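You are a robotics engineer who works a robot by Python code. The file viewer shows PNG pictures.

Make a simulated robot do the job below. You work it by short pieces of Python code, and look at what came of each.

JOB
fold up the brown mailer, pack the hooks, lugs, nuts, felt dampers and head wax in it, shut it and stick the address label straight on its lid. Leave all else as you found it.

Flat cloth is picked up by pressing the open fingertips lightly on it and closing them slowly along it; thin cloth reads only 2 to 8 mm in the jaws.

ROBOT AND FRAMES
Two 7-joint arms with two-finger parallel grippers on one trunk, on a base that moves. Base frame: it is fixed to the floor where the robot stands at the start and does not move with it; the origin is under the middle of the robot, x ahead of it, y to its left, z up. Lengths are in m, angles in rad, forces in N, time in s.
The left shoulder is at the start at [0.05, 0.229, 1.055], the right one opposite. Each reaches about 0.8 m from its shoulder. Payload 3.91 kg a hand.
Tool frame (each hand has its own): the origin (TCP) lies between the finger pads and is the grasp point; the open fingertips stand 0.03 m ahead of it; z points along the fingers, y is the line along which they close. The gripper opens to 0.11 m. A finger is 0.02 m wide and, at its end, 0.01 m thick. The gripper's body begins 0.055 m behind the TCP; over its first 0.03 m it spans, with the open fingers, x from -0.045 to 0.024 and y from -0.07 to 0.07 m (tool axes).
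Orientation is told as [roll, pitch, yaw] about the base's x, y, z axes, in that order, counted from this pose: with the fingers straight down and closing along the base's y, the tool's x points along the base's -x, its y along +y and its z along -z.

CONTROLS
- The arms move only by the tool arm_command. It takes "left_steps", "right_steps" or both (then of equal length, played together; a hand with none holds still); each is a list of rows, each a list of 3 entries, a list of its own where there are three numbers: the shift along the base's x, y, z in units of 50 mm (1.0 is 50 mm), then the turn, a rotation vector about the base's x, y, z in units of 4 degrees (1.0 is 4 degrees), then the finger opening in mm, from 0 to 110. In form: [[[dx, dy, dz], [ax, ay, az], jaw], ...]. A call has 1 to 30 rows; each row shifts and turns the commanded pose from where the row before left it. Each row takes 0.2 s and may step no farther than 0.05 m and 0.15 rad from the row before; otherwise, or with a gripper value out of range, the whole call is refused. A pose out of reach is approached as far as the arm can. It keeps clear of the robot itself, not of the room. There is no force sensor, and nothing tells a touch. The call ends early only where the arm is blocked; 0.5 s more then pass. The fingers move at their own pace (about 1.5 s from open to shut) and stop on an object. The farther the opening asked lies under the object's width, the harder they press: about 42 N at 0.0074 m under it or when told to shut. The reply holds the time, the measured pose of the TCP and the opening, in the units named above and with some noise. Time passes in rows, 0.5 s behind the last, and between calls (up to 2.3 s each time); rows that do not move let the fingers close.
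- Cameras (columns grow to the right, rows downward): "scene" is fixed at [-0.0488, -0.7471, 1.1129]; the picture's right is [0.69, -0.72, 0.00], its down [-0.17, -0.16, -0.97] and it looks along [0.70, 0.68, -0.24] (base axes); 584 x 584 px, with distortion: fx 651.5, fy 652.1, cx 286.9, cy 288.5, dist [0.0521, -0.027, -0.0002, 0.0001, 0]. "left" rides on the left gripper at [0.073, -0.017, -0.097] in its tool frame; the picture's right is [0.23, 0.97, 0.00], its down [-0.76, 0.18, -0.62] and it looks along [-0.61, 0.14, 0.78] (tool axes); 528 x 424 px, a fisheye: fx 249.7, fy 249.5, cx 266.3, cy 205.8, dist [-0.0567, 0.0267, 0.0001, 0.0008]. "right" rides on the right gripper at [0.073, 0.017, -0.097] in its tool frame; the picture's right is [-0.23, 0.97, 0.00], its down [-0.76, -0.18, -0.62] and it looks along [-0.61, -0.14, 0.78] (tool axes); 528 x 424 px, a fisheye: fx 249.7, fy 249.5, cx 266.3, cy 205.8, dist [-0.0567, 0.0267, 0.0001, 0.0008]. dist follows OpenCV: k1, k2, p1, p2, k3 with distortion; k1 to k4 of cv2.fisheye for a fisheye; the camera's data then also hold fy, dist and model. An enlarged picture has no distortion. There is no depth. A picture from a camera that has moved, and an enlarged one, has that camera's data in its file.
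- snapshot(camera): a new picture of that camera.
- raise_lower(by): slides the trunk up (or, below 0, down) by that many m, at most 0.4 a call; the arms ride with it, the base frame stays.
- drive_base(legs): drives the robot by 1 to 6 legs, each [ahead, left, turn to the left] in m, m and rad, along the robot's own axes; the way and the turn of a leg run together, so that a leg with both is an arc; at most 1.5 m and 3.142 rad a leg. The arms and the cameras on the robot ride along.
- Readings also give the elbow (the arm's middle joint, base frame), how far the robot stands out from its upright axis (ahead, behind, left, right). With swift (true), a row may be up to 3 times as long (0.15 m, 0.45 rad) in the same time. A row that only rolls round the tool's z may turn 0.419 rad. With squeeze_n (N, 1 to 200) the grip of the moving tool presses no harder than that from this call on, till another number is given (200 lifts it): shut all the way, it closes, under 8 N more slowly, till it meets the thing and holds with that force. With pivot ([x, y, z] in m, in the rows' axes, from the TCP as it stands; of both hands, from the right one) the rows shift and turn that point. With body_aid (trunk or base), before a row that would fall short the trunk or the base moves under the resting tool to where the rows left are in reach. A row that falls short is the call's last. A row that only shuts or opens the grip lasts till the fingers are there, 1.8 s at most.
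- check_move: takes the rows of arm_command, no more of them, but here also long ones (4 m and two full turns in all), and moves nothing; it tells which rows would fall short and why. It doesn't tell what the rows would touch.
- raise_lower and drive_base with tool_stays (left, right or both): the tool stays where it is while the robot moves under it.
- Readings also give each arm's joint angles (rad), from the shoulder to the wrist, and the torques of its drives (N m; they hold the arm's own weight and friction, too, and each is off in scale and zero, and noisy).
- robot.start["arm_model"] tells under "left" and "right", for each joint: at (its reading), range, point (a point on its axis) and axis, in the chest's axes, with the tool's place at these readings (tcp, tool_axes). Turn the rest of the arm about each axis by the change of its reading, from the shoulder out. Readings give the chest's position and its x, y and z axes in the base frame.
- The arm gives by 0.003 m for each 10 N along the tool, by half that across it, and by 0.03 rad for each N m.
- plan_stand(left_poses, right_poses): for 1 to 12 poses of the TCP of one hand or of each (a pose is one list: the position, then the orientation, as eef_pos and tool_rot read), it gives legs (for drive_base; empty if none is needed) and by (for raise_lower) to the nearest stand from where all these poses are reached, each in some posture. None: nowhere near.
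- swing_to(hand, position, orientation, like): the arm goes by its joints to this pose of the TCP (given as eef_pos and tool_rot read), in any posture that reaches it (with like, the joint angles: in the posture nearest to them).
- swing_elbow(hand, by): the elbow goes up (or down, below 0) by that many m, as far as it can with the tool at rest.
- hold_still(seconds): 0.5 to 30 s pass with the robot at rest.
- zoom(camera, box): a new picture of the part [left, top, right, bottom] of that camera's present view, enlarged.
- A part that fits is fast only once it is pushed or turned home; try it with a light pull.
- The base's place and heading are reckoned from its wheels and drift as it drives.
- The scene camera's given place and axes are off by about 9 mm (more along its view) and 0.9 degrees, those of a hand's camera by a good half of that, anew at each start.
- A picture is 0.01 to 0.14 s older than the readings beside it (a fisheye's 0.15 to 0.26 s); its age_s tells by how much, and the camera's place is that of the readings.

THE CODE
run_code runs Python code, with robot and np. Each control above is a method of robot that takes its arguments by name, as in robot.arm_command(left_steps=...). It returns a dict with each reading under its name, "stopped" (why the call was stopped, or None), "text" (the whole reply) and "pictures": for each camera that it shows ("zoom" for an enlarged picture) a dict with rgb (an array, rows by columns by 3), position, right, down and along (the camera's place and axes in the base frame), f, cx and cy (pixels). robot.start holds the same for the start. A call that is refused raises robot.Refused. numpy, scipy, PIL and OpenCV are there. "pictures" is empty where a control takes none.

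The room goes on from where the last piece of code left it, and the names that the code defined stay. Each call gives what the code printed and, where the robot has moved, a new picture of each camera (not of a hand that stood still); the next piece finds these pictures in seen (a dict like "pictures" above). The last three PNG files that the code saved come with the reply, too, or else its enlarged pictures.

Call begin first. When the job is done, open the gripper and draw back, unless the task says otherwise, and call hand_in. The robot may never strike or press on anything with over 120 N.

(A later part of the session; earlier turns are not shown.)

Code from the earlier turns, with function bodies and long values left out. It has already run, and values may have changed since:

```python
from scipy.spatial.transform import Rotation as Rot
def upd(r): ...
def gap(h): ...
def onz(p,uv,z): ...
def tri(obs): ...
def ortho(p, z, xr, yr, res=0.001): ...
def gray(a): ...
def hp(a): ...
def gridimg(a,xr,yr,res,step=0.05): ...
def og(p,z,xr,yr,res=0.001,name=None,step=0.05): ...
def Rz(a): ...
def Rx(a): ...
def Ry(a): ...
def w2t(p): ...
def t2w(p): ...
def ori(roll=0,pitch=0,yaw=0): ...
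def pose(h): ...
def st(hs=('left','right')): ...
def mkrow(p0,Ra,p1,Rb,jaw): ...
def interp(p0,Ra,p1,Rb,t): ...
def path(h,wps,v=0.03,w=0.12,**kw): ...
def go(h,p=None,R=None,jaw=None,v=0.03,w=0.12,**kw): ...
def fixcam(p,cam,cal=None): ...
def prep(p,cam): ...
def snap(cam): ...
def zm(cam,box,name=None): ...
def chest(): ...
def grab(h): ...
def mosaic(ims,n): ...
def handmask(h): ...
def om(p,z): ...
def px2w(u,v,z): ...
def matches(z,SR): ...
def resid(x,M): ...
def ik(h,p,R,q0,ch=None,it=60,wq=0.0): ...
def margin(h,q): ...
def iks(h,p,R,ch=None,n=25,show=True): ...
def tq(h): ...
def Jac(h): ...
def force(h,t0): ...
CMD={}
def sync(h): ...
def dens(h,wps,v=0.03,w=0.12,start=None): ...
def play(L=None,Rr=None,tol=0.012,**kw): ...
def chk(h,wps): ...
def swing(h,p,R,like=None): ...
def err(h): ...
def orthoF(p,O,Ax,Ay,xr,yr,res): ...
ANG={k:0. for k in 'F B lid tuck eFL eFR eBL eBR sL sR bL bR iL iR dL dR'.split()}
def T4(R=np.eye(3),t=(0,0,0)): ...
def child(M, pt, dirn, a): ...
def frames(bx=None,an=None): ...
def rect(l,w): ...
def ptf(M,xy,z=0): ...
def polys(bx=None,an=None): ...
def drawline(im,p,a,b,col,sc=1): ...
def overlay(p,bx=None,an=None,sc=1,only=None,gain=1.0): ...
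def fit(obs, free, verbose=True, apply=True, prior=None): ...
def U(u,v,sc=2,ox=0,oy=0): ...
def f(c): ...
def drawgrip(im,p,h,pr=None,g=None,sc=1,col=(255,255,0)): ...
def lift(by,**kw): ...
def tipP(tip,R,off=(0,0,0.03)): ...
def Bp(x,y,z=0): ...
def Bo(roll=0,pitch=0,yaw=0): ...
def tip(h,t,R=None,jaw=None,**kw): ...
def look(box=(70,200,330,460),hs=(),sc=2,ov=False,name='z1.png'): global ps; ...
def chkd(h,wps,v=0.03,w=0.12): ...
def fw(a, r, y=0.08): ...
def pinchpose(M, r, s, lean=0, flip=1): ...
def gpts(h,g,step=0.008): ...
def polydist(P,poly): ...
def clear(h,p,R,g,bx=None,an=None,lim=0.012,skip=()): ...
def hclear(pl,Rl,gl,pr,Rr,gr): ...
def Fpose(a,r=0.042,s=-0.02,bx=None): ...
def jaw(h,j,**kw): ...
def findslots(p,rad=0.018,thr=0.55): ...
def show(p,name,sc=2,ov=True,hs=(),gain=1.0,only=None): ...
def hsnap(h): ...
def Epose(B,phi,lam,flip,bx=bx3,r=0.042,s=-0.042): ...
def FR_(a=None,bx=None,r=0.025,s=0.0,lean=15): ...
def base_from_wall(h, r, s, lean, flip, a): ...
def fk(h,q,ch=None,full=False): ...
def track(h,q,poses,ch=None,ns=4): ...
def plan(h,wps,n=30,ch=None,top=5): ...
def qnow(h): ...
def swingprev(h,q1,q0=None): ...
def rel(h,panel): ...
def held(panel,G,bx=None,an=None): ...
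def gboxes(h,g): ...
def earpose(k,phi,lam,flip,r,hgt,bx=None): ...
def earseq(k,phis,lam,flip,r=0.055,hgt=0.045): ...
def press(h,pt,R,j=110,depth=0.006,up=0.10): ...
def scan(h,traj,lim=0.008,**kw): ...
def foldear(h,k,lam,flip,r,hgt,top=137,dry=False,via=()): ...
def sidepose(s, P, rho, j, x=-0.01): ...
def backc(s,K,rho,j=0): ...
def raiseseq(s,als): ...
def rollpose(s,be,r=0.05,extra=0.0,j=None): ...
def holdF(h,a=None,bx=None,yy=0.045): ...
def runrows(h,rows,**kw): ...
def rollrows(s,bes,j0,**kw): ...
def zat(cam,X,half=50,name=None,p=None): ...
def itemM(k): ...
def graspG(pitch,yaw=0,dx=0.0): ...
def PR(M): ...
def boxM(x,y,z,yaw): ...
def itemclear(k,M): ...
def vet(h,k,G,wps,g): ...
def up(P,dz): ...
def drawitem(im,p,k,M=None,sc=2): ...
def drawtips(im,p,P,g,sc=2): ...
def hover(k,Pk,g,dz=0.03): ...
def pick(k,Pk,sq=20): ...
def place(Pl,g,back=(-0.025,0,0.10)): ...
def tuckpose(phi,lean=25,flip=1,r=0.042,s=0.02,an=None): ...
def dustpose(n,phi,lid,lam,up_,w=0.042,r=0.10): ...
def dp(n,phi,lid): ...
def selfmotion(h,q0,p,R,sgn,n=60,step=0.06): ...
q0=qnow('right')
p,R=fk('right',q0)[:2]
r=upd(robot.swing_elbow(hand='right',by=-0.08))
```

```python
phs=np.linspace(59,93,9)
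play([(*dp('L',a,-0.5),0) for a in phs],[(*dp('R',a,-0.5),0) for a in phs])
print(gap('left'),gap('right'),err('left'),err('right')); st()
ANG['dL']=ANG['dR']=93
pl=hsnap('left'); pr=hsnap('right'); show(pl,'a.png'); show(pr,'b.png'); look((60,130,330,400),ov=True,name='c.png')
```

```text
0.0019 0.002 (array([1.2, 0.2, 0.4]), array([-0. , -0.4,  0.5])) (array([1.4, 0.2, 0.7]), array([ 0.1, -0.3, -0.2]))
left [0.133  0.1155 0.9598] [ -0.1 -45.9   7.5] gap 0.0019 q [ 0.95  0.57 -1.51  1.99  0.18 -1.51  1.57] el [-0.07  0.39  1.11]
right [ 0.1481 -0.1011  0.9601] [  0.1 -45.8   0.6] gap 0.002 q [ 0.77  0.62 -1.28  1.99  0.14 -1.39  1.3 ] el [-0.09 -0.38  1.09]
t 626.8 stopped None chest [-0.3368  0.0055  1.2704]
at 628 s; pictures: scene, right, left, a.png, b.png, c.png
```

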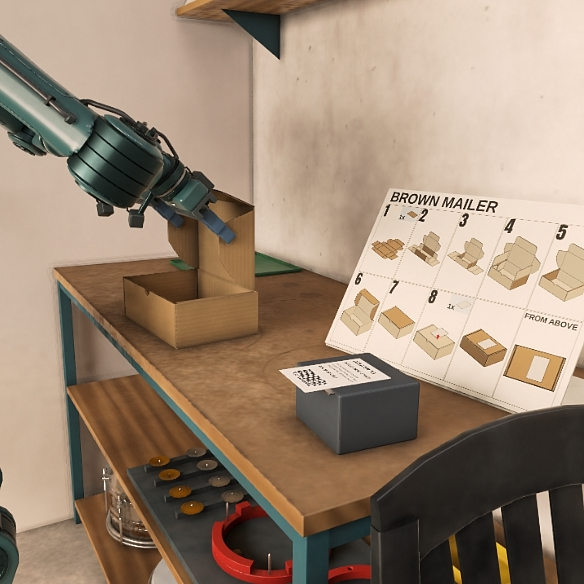

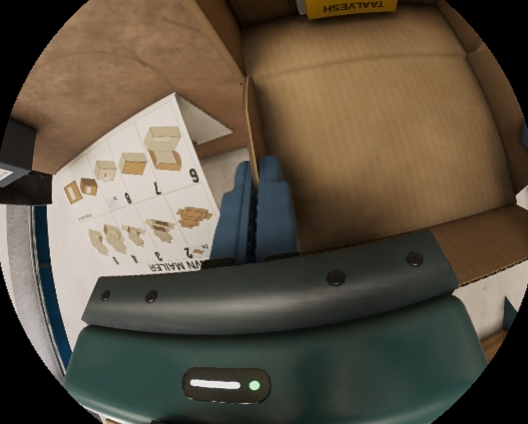

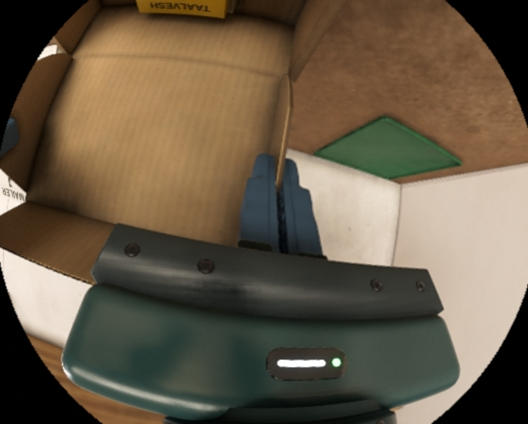

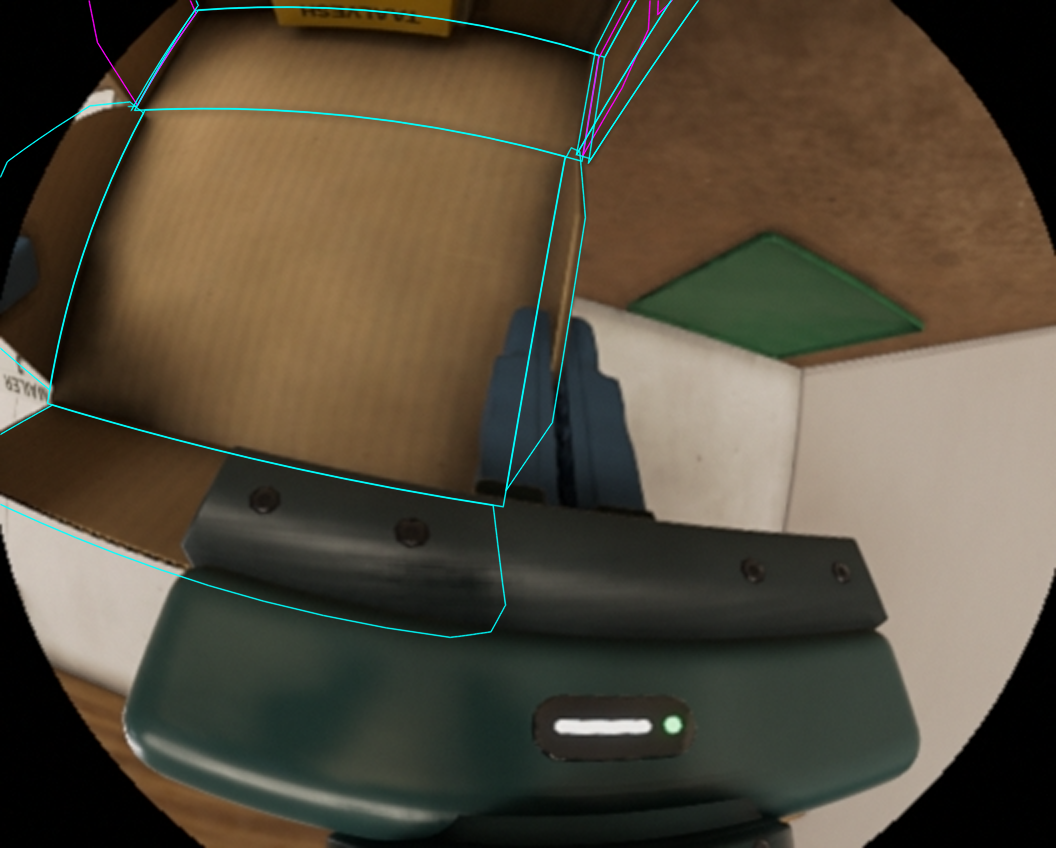

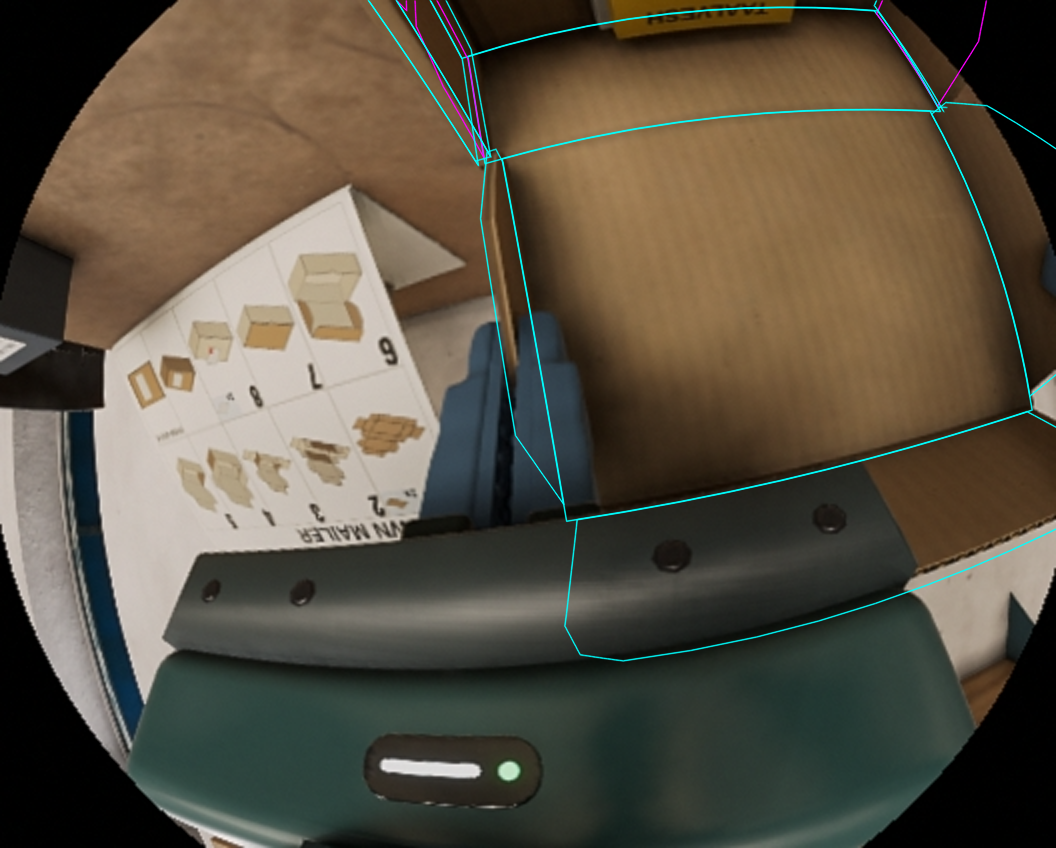

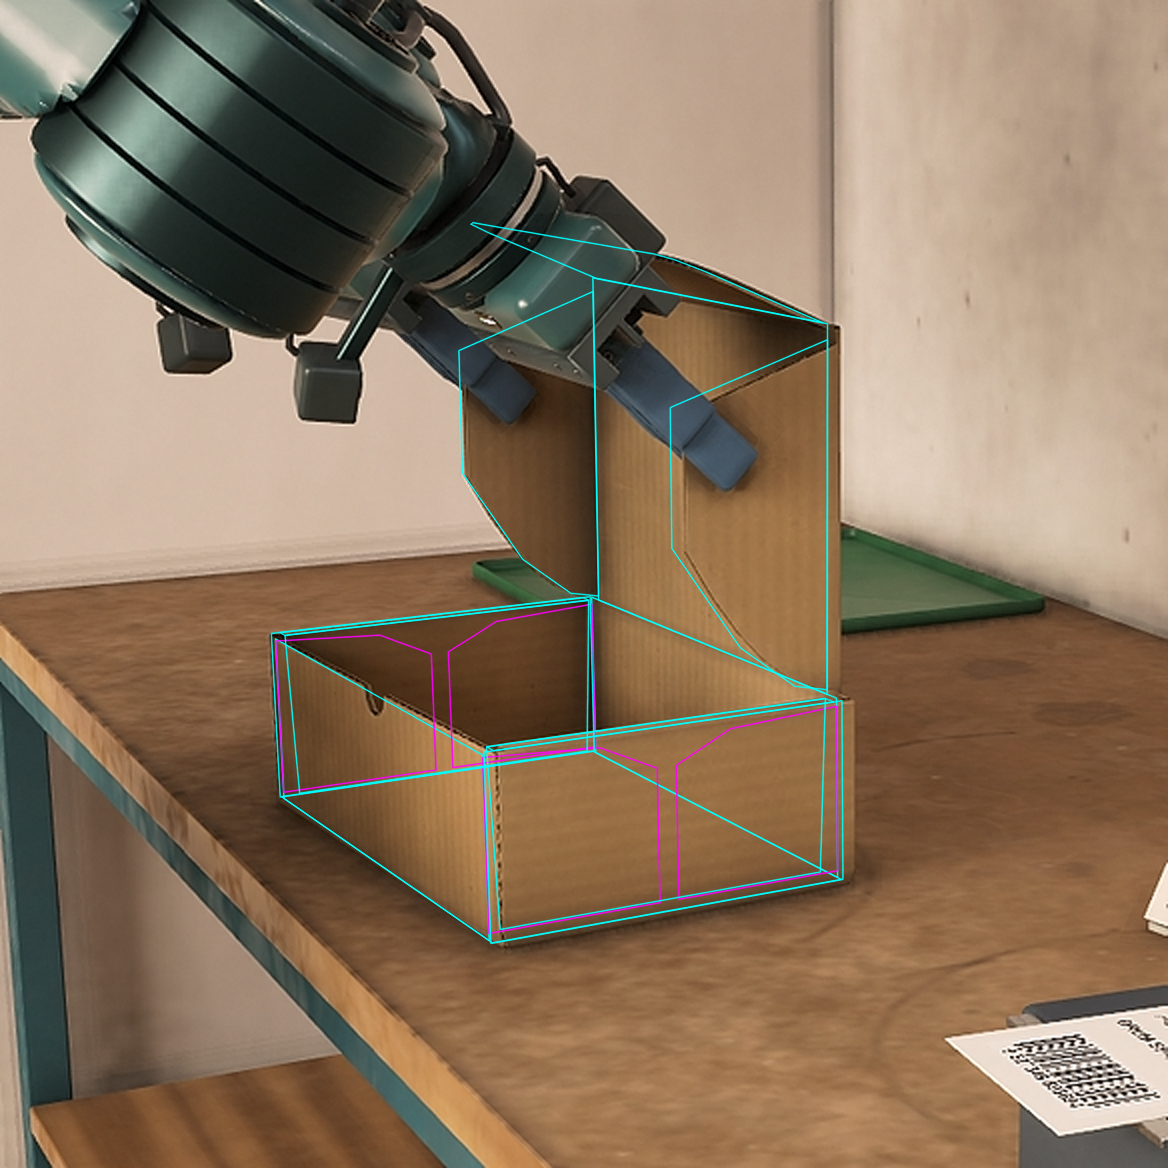

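```python
ls=np.linspace(2,20,7)
print(chk('left',[dp('L',93,a) for a in np.linspace(2,48,16)])[:200]); print(chk('right',[dp('R',93,a) for a in np.linspace(2,48,16)])[:200])
t0={h:tq(h) for h in ('left','right')}
play([(*dp('L',93,a),0) for a in ls],[(*dp('R',93,a),0) for a in ls])
print(gap('left'),gap('right'),err('left'),err('right')); st()
ANG['lid']=20
pl=hsnap('left'); pr=hsnap('right'); show(pl,'a.png'); show(pr,'b.png'); look((60,130,330,400),ov=True,name='c.png')
```

```text
every row is in reach
every row is in reach
0.0019 0.002 (array([ 0.4, -1.2,  0.4]), array([0.1, 0. , 0.4])) (array([1.6, 0.4, 0.1]), array([ 0.6,  0. , -0.4]))
left [0.0946 0.1115 0.9297] [ -2.2 -65.9   9.1] gap 0.0019 q [ 0.8   0.55 -1.72  1.98 -0.4  -1.59  1.8 ] el [-0.09  0.38  1.08]
right [ 0.1107 -0.1036  0.9294] [  4.  -65.9  -3. ] gap 0.002 q [ 0.56  0.65 -1.41  2.   -0.51 -1.3   1.6 ] el [-0.14 -0.39  1.06]
t 629.6 stopped None chest [-0.3368  0.0052  1.2702]
at 631 s; pictures: scene, right, left, a.png, b.png, c.png
```

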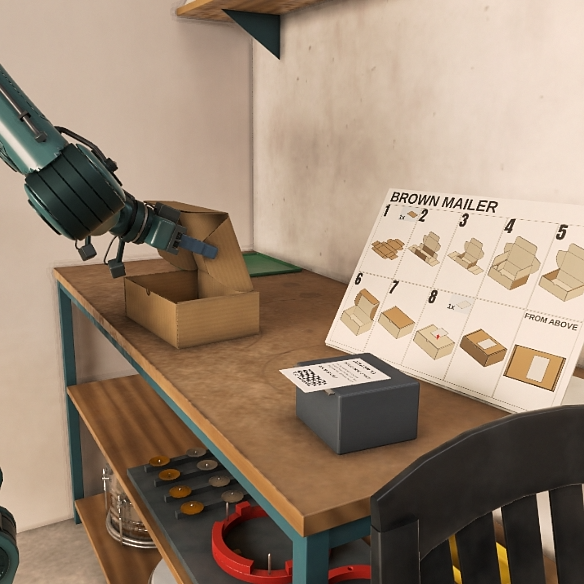

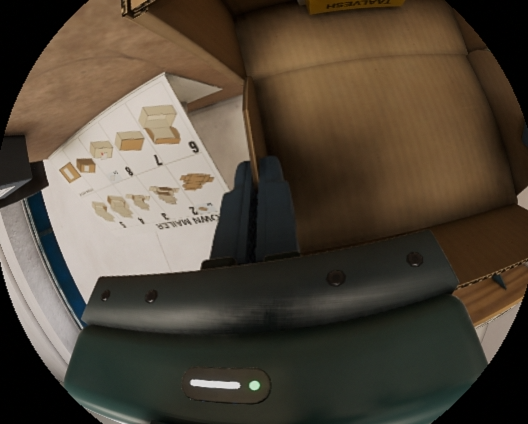

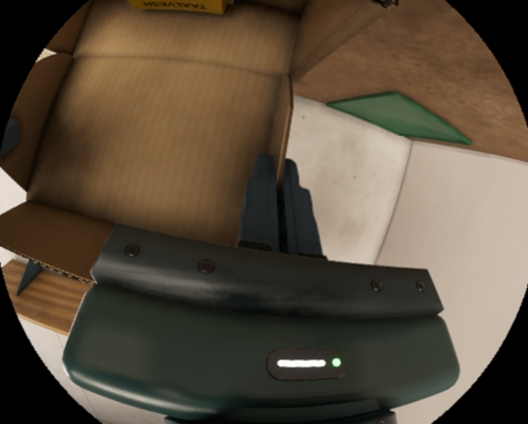

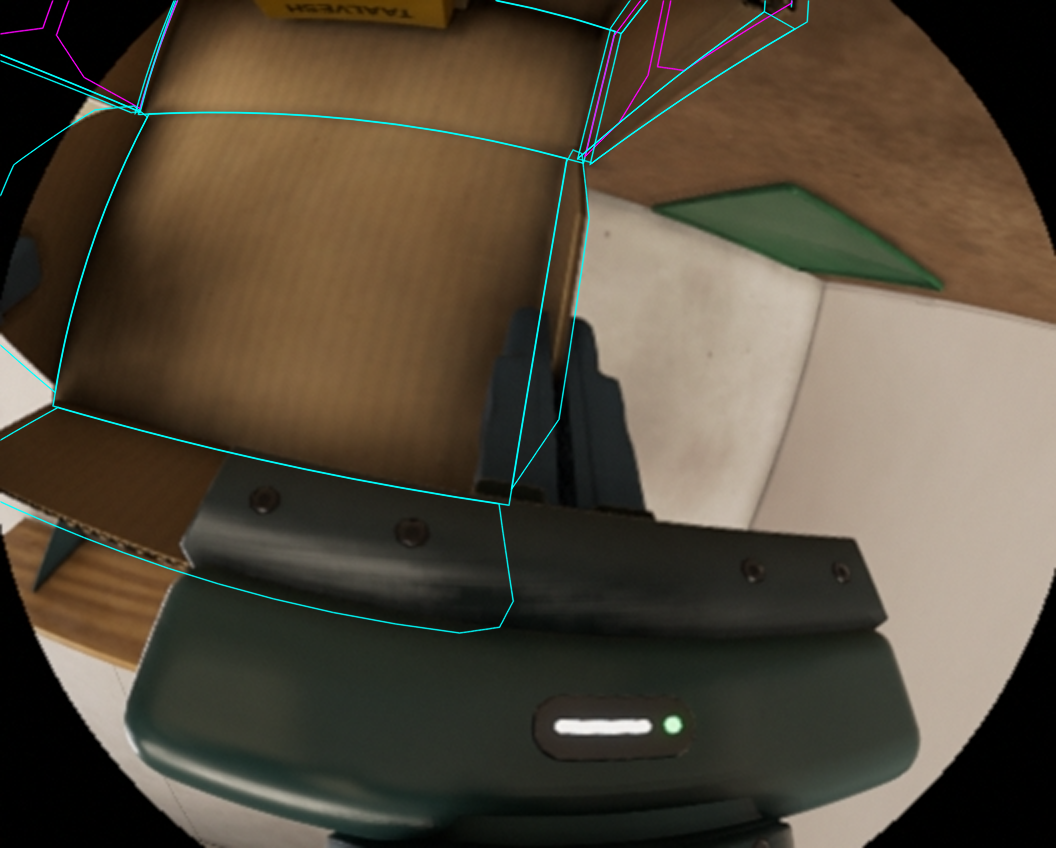

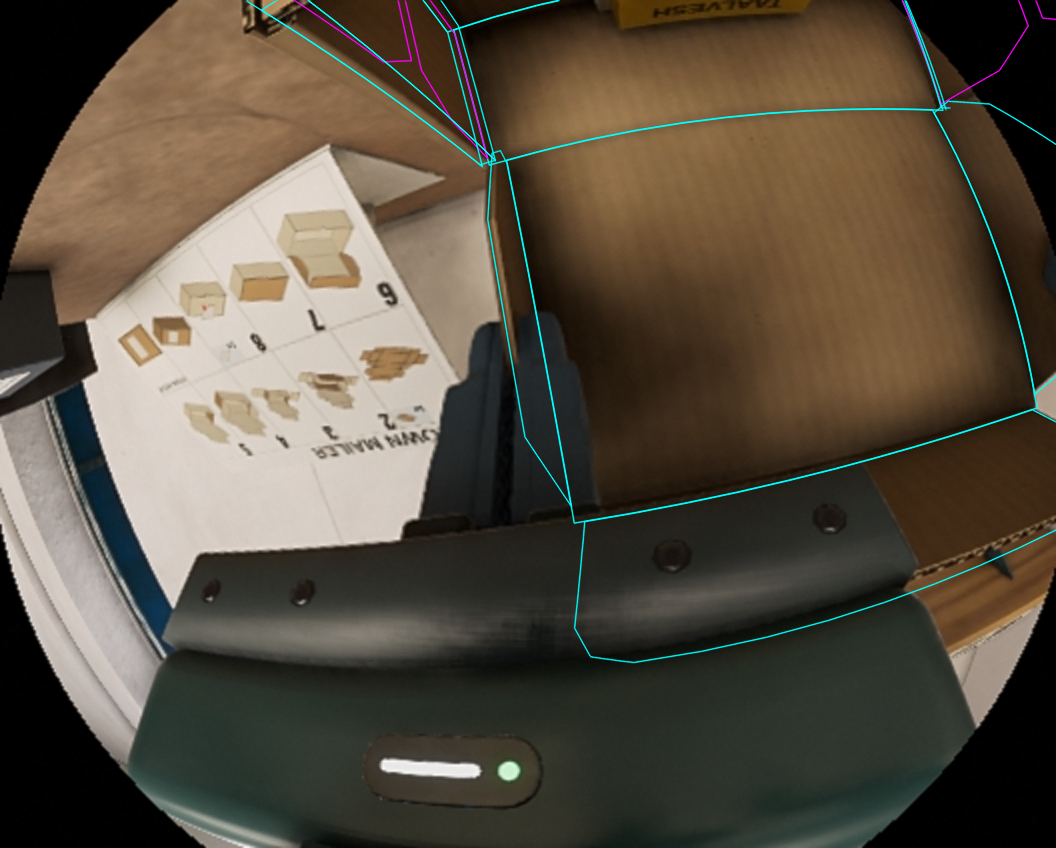

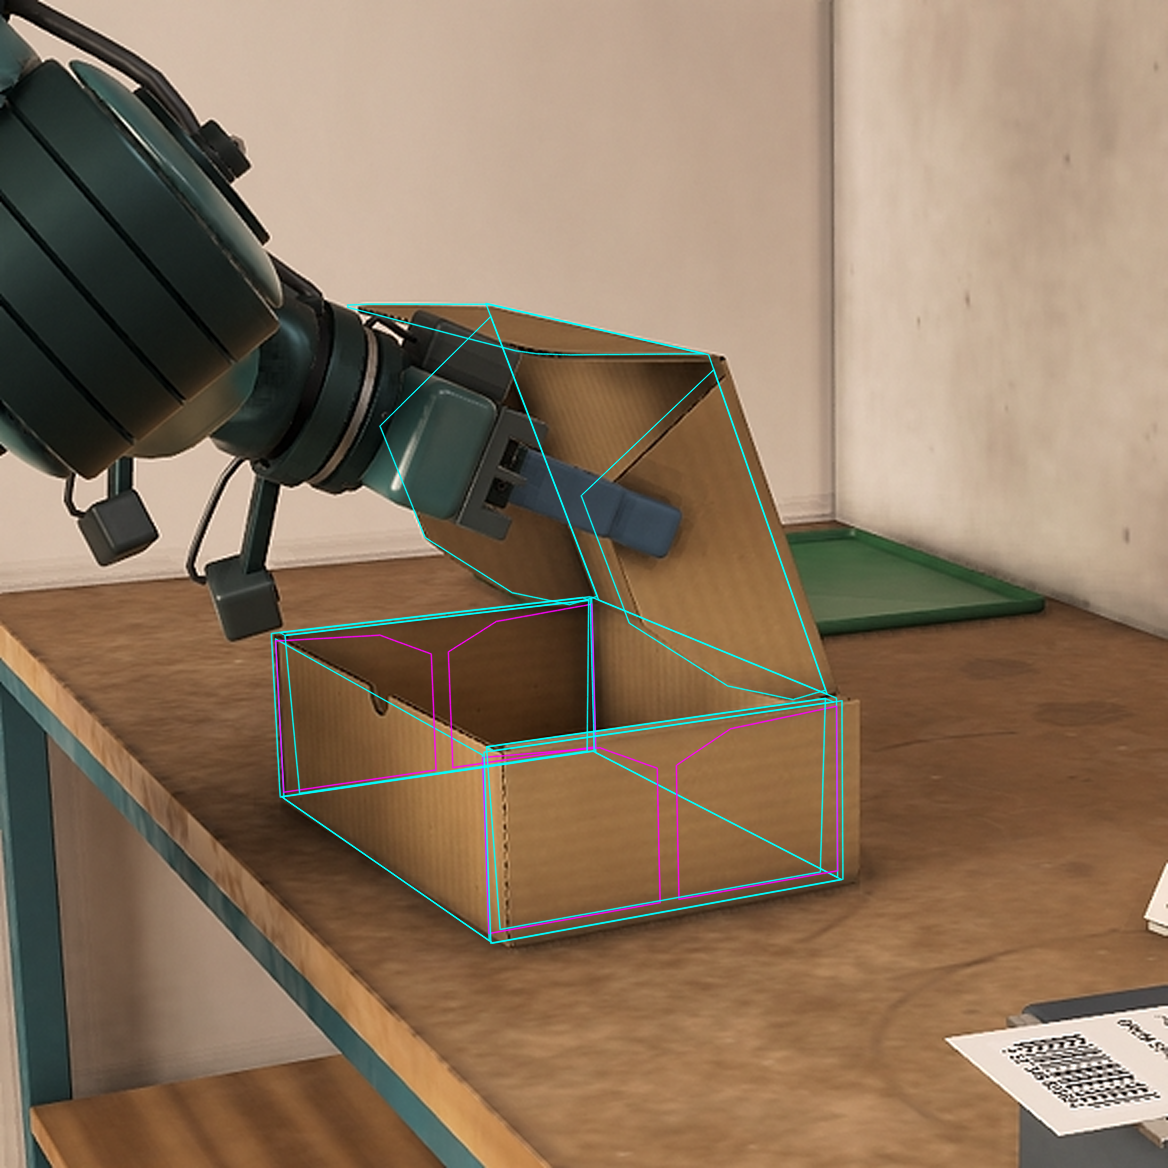

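```python
ls=np.linspace(22,36,7)
play([(*dp('L',93,a),0) for a in ls],[(*dp('R',93,a),0) for a in ls])
print(gap('left'),gap('right'),err('left'),err('right')); st()
ANG['lid']=36
pl=hsnap('left'); pr=hsnap('right'); show(pl,'a.png',ov=False,gain=1.5); show(pr,'b.png',ov=False,gain=1.5); look((90,190,290,390),ov=True,name='c.png')
print(clear('left',*CMD['left'],3,lim=0.03),clear('right',*CMD['right'],3,lim=0.03))
```

```text
0.0019 0.002 (array([ 1. , -1.2,  0.5]), array([ 0.3, -0. ,  0.2])) (array([ 0.8, -0.4, -1. ]), array([ 0.7, -0.1, -0.2]))
left [0.0746 0.1101 0.8981] [-10.5 -81.9  17. ] gap 0.0019 q [ 0.7   0.48 -1.86  1.78 -0.79 -1.66  1.99] el [-0.11  0.36  1.05]
right [ 0.0892 -0.1057  0.8966] [ 17.4 -81.7 -15.9] gap 0.002 q [ 0.43  0.61 -1.5   1.8  -1.01 -1.29  1.9 ] el [-0.17 -0.38  1.03]
t 632.3 stopped None chest [-0.3363  0.0055  1.2715]
{'tuck': (5, 'back'), 'dL': (0, 'tip-')} {'tuck': (5, 'back'), 'dR': (0, 'fin+')}
at 633 s; pictures: scene, right, left, a.png, b.png, c.png
```

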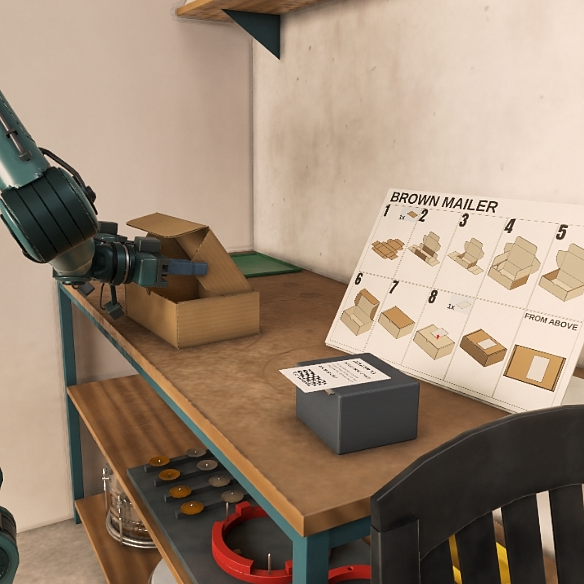

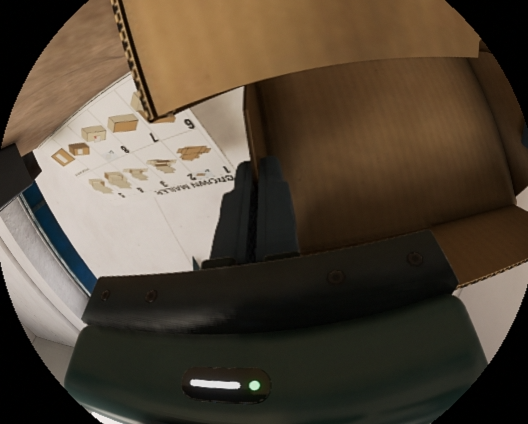

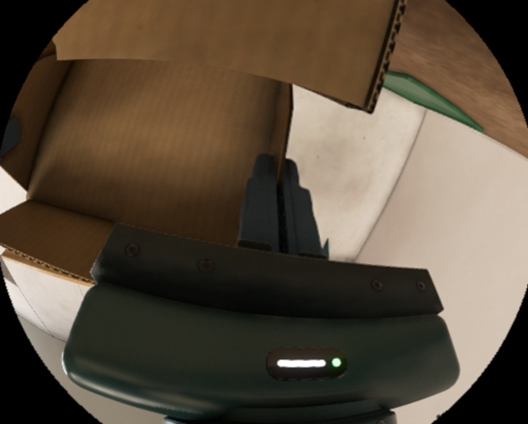

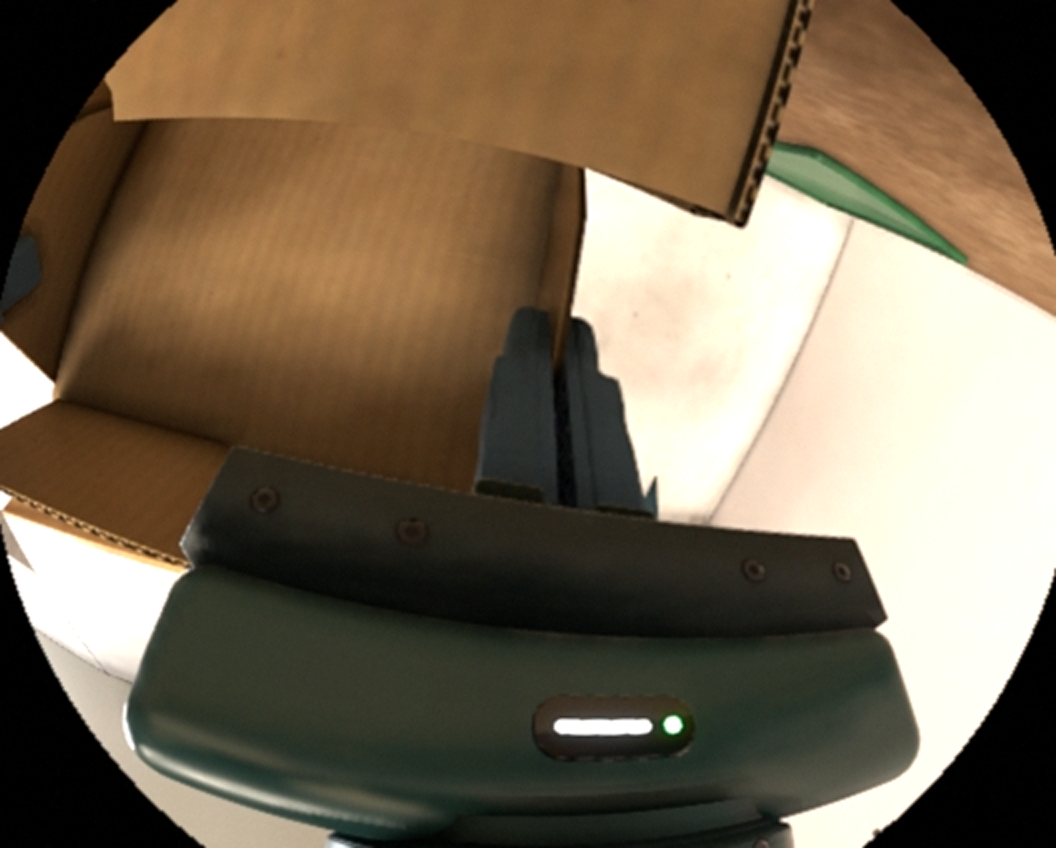

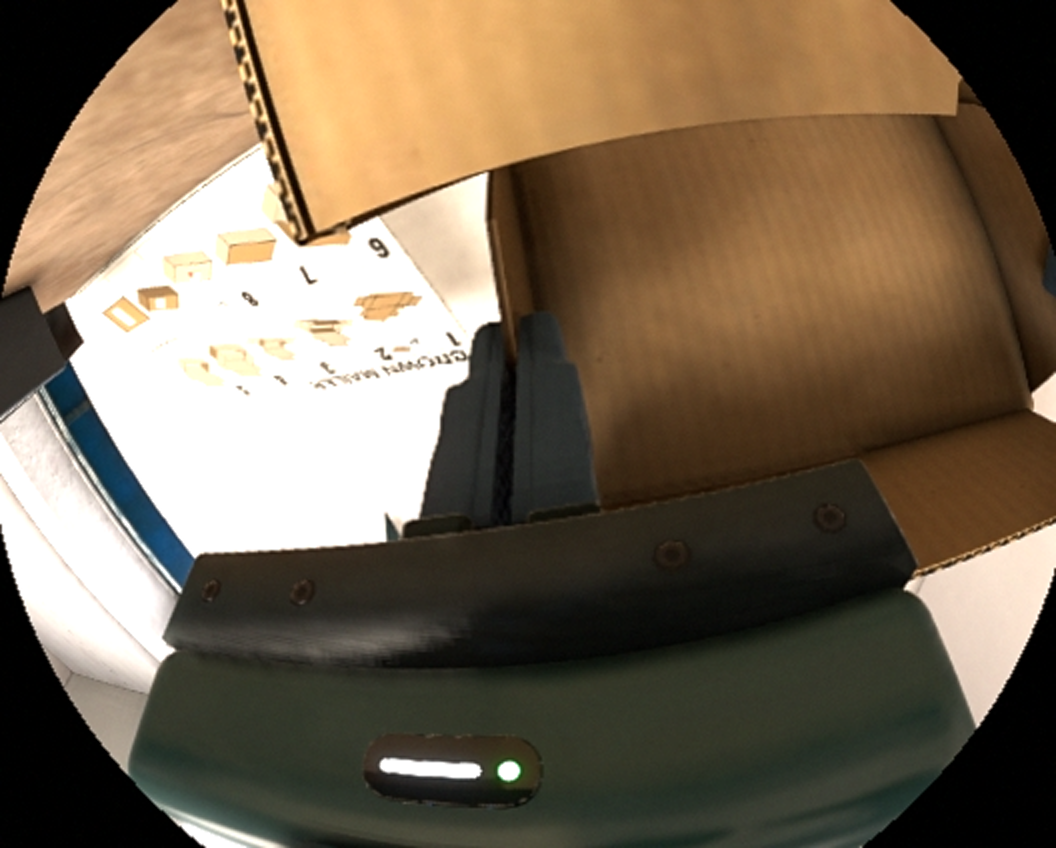

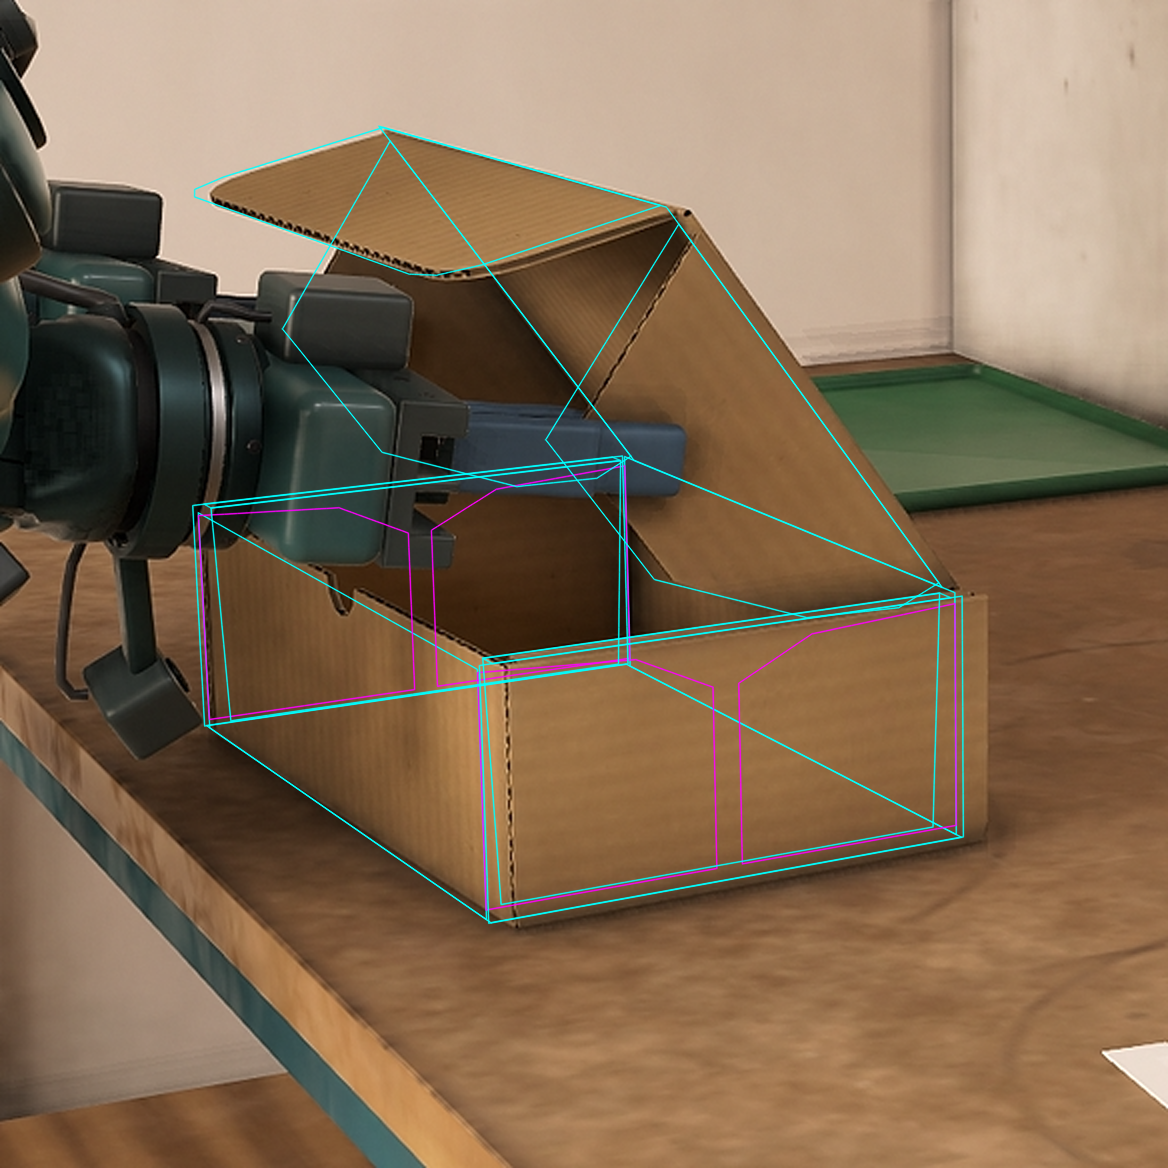

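```python
for a in (40,44,46,48):
    print(a,[clear(h,*dp(n,93,a),3,an={'lid':a},lim=0.025,skip=('dL','dR')) for h,n in (('left','L'),('right','R'))], np.round(dp('L',93,a)[0],3))
ls=np.linspace(38,46,5)
play([(*dp('L',93,a),0) for a in ls],[(*dp('R',93,a),0) for a in ls])
print(gap('left'),gap('right'),err('left'),err('right')); st()
ANG['lid']=46
look((60,190,290,420),ov=True,name='c.png')
```

```text
40 [{'tuck': (5, 'back')}, {'tuck': (5, 'back')}] [0.07  0.111 0.889]
44 [{'tuck': (5, 'back')}, {'tuck': (5, 'back')}] [0.067 0.111 0.88 ]
46 [{'F': (24, 'fin+'), 'tuck': (5, 'back'), 'sL': (22, 'fin+'), 'bL': (22, 'fin+'), 'iL': (22, 'fin+')}, {'F': (24, 'fin-'), 'tuck': (5, 'back'), 'sR': (22, 'fin-'), 'bR': (22, 'fin-'), 'iR': (22, 'fin-')}] [0.065 0.111 0.875]
48 [{'F': (19, 'fin+'), 'tuck': (5, 'back'), 'eFL': (20, 'fin+'), 'sL': (16, 'fin+'), 'bL': (17, 'fin+'), 'iL': (17, 'fin+')}, {'table': (5, 'cam'), 'F': (19, 'fin-'), 'tuck': (5, 'back'), 'eFR': (20, 'fin-'), 'sR': (16, 'fin-'), 'bR': (17, 'fin-'), 'iR': (17, 'fin-')}] [0.064 0.111 0.871]
0.0019 0.002 (array([ 1. , -2. ,  1.3]), array([0.1, 0.4, 0.1])) (array([ 0.1, -0.3, -2.3]), array([ 0.9,  0.2, -0.4]))
left [0.0664 0.1088 0.8767] [-128.   -87.4  134.1] gap 0.0019 q [ 0.63  0.41 -1.9   1.58 -0.97 -1.71  2.12] el [-0.12  0.35  1.03]
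right [ 0.0804 -0.1062  0.8731] [ 119.4  -86.5 -118. ] gap 0.002 q [ 0.41  0.54 -1.56  1.61 -1.24 -1.37  2.1 ] el [-0.17 -0.36  1.02]
t 634.8 stopped None chest [-0.3365  0.0054  1.2712]
at 635 s; pictures: scene, right, left, c.png
```

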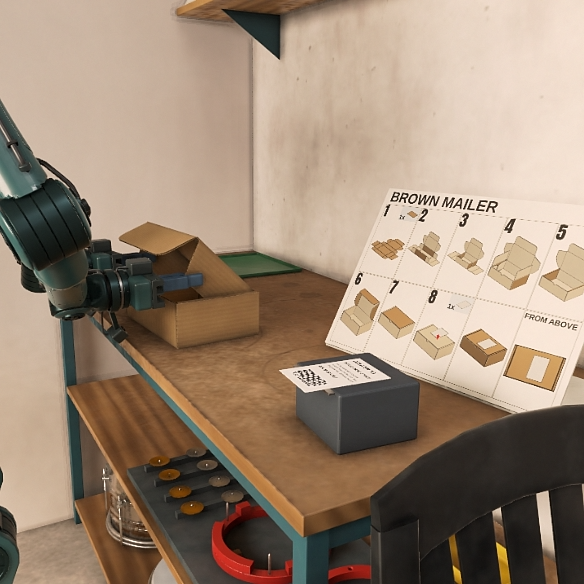

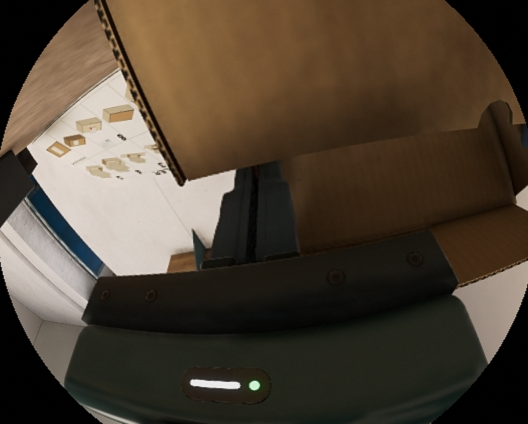

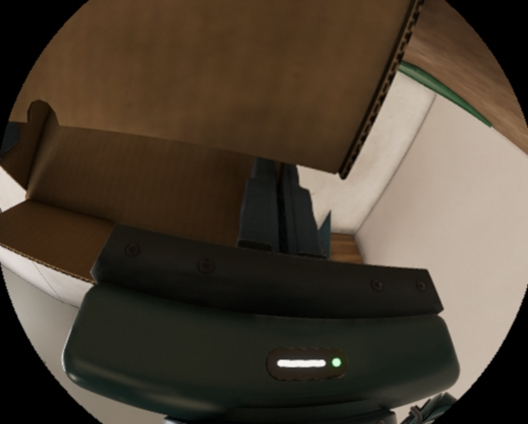

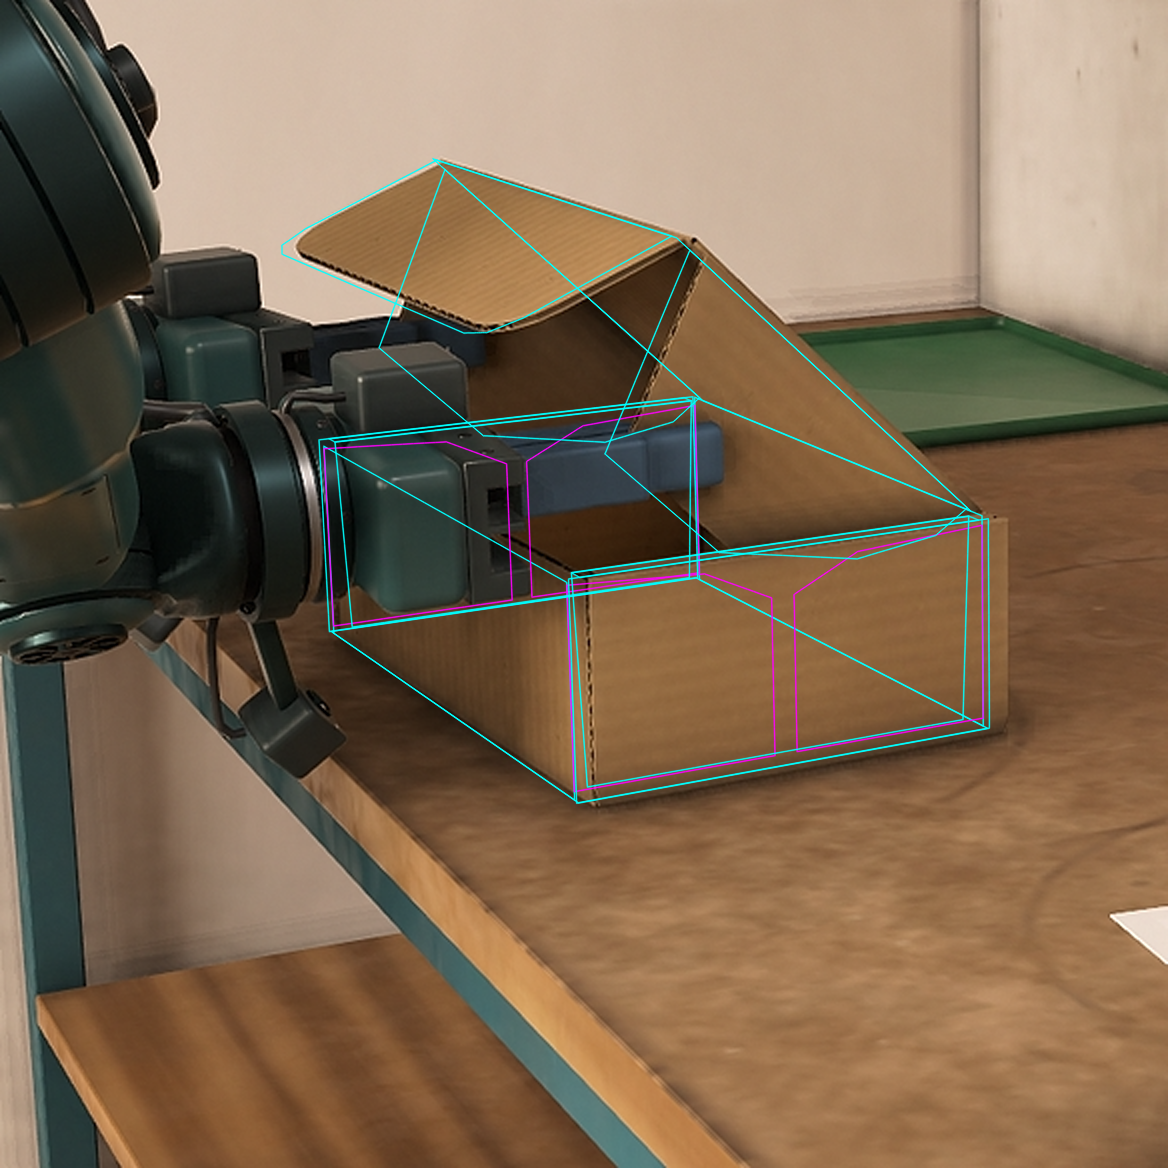

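```python
p,R=CMD['left']
w1=p+np.array([-0.045,0,0.002]); w2=w1+np.array([0,0.10,0.0]); w3=w2+np.array([0,0,0.06])
R4=ori(0,-50,-45); w4=np.array([0.05,0.23,0.99])
wps=[(w1,R,20),(w2,R,20),(w3,R,20),(w4,R4,20)]
print(scan('left',dens('left',wps,0.01,0.05),lim=0.015)); print(chkd('left',wps)[:300])
```

```text
{'tuck': (14, 'back', 0), 'dL': (5, 'tip-', 3)}
every row is in reach
at 635 s; pictures: scene
```

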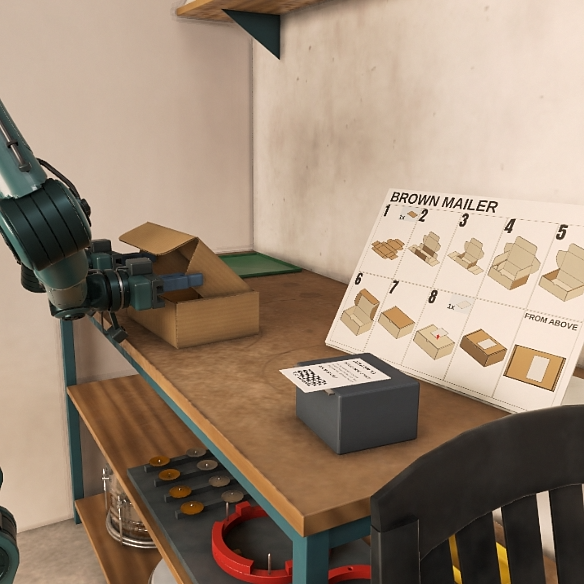

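```python
jaw('left',20); path('left',wps[:1],v=0.012); path('left',wps[1:],v=0.025); st()
pl=hsnap('left'); show(pl,'a.png',ov=False,gain=1.3); look((60,190,290,420),ov=True,name='c.png')
```

```text
left [0.0502 0.2283 0.9883] [ -0.2 -49.3 -44.9] gap 0.0199 q [ 1.7   1.34 -2.36  2.25  0.49 -0.26  0.78] el [-0.21  0.54  1.27]
right [ 0.0826 -0.1043  0.8739] [ 124.1  -87.  -122.1] gap 0.002 q [ 0.41  0.54 -1.56  1.6  -1.25 -1.36  2.1 ] el [-0.17 -0.37  1.02]
t 640.6 stopped None chest [-0.3361  0.0055  1.2717]
at 641 s; pictures: scene, right, left, a.png, c.png
```

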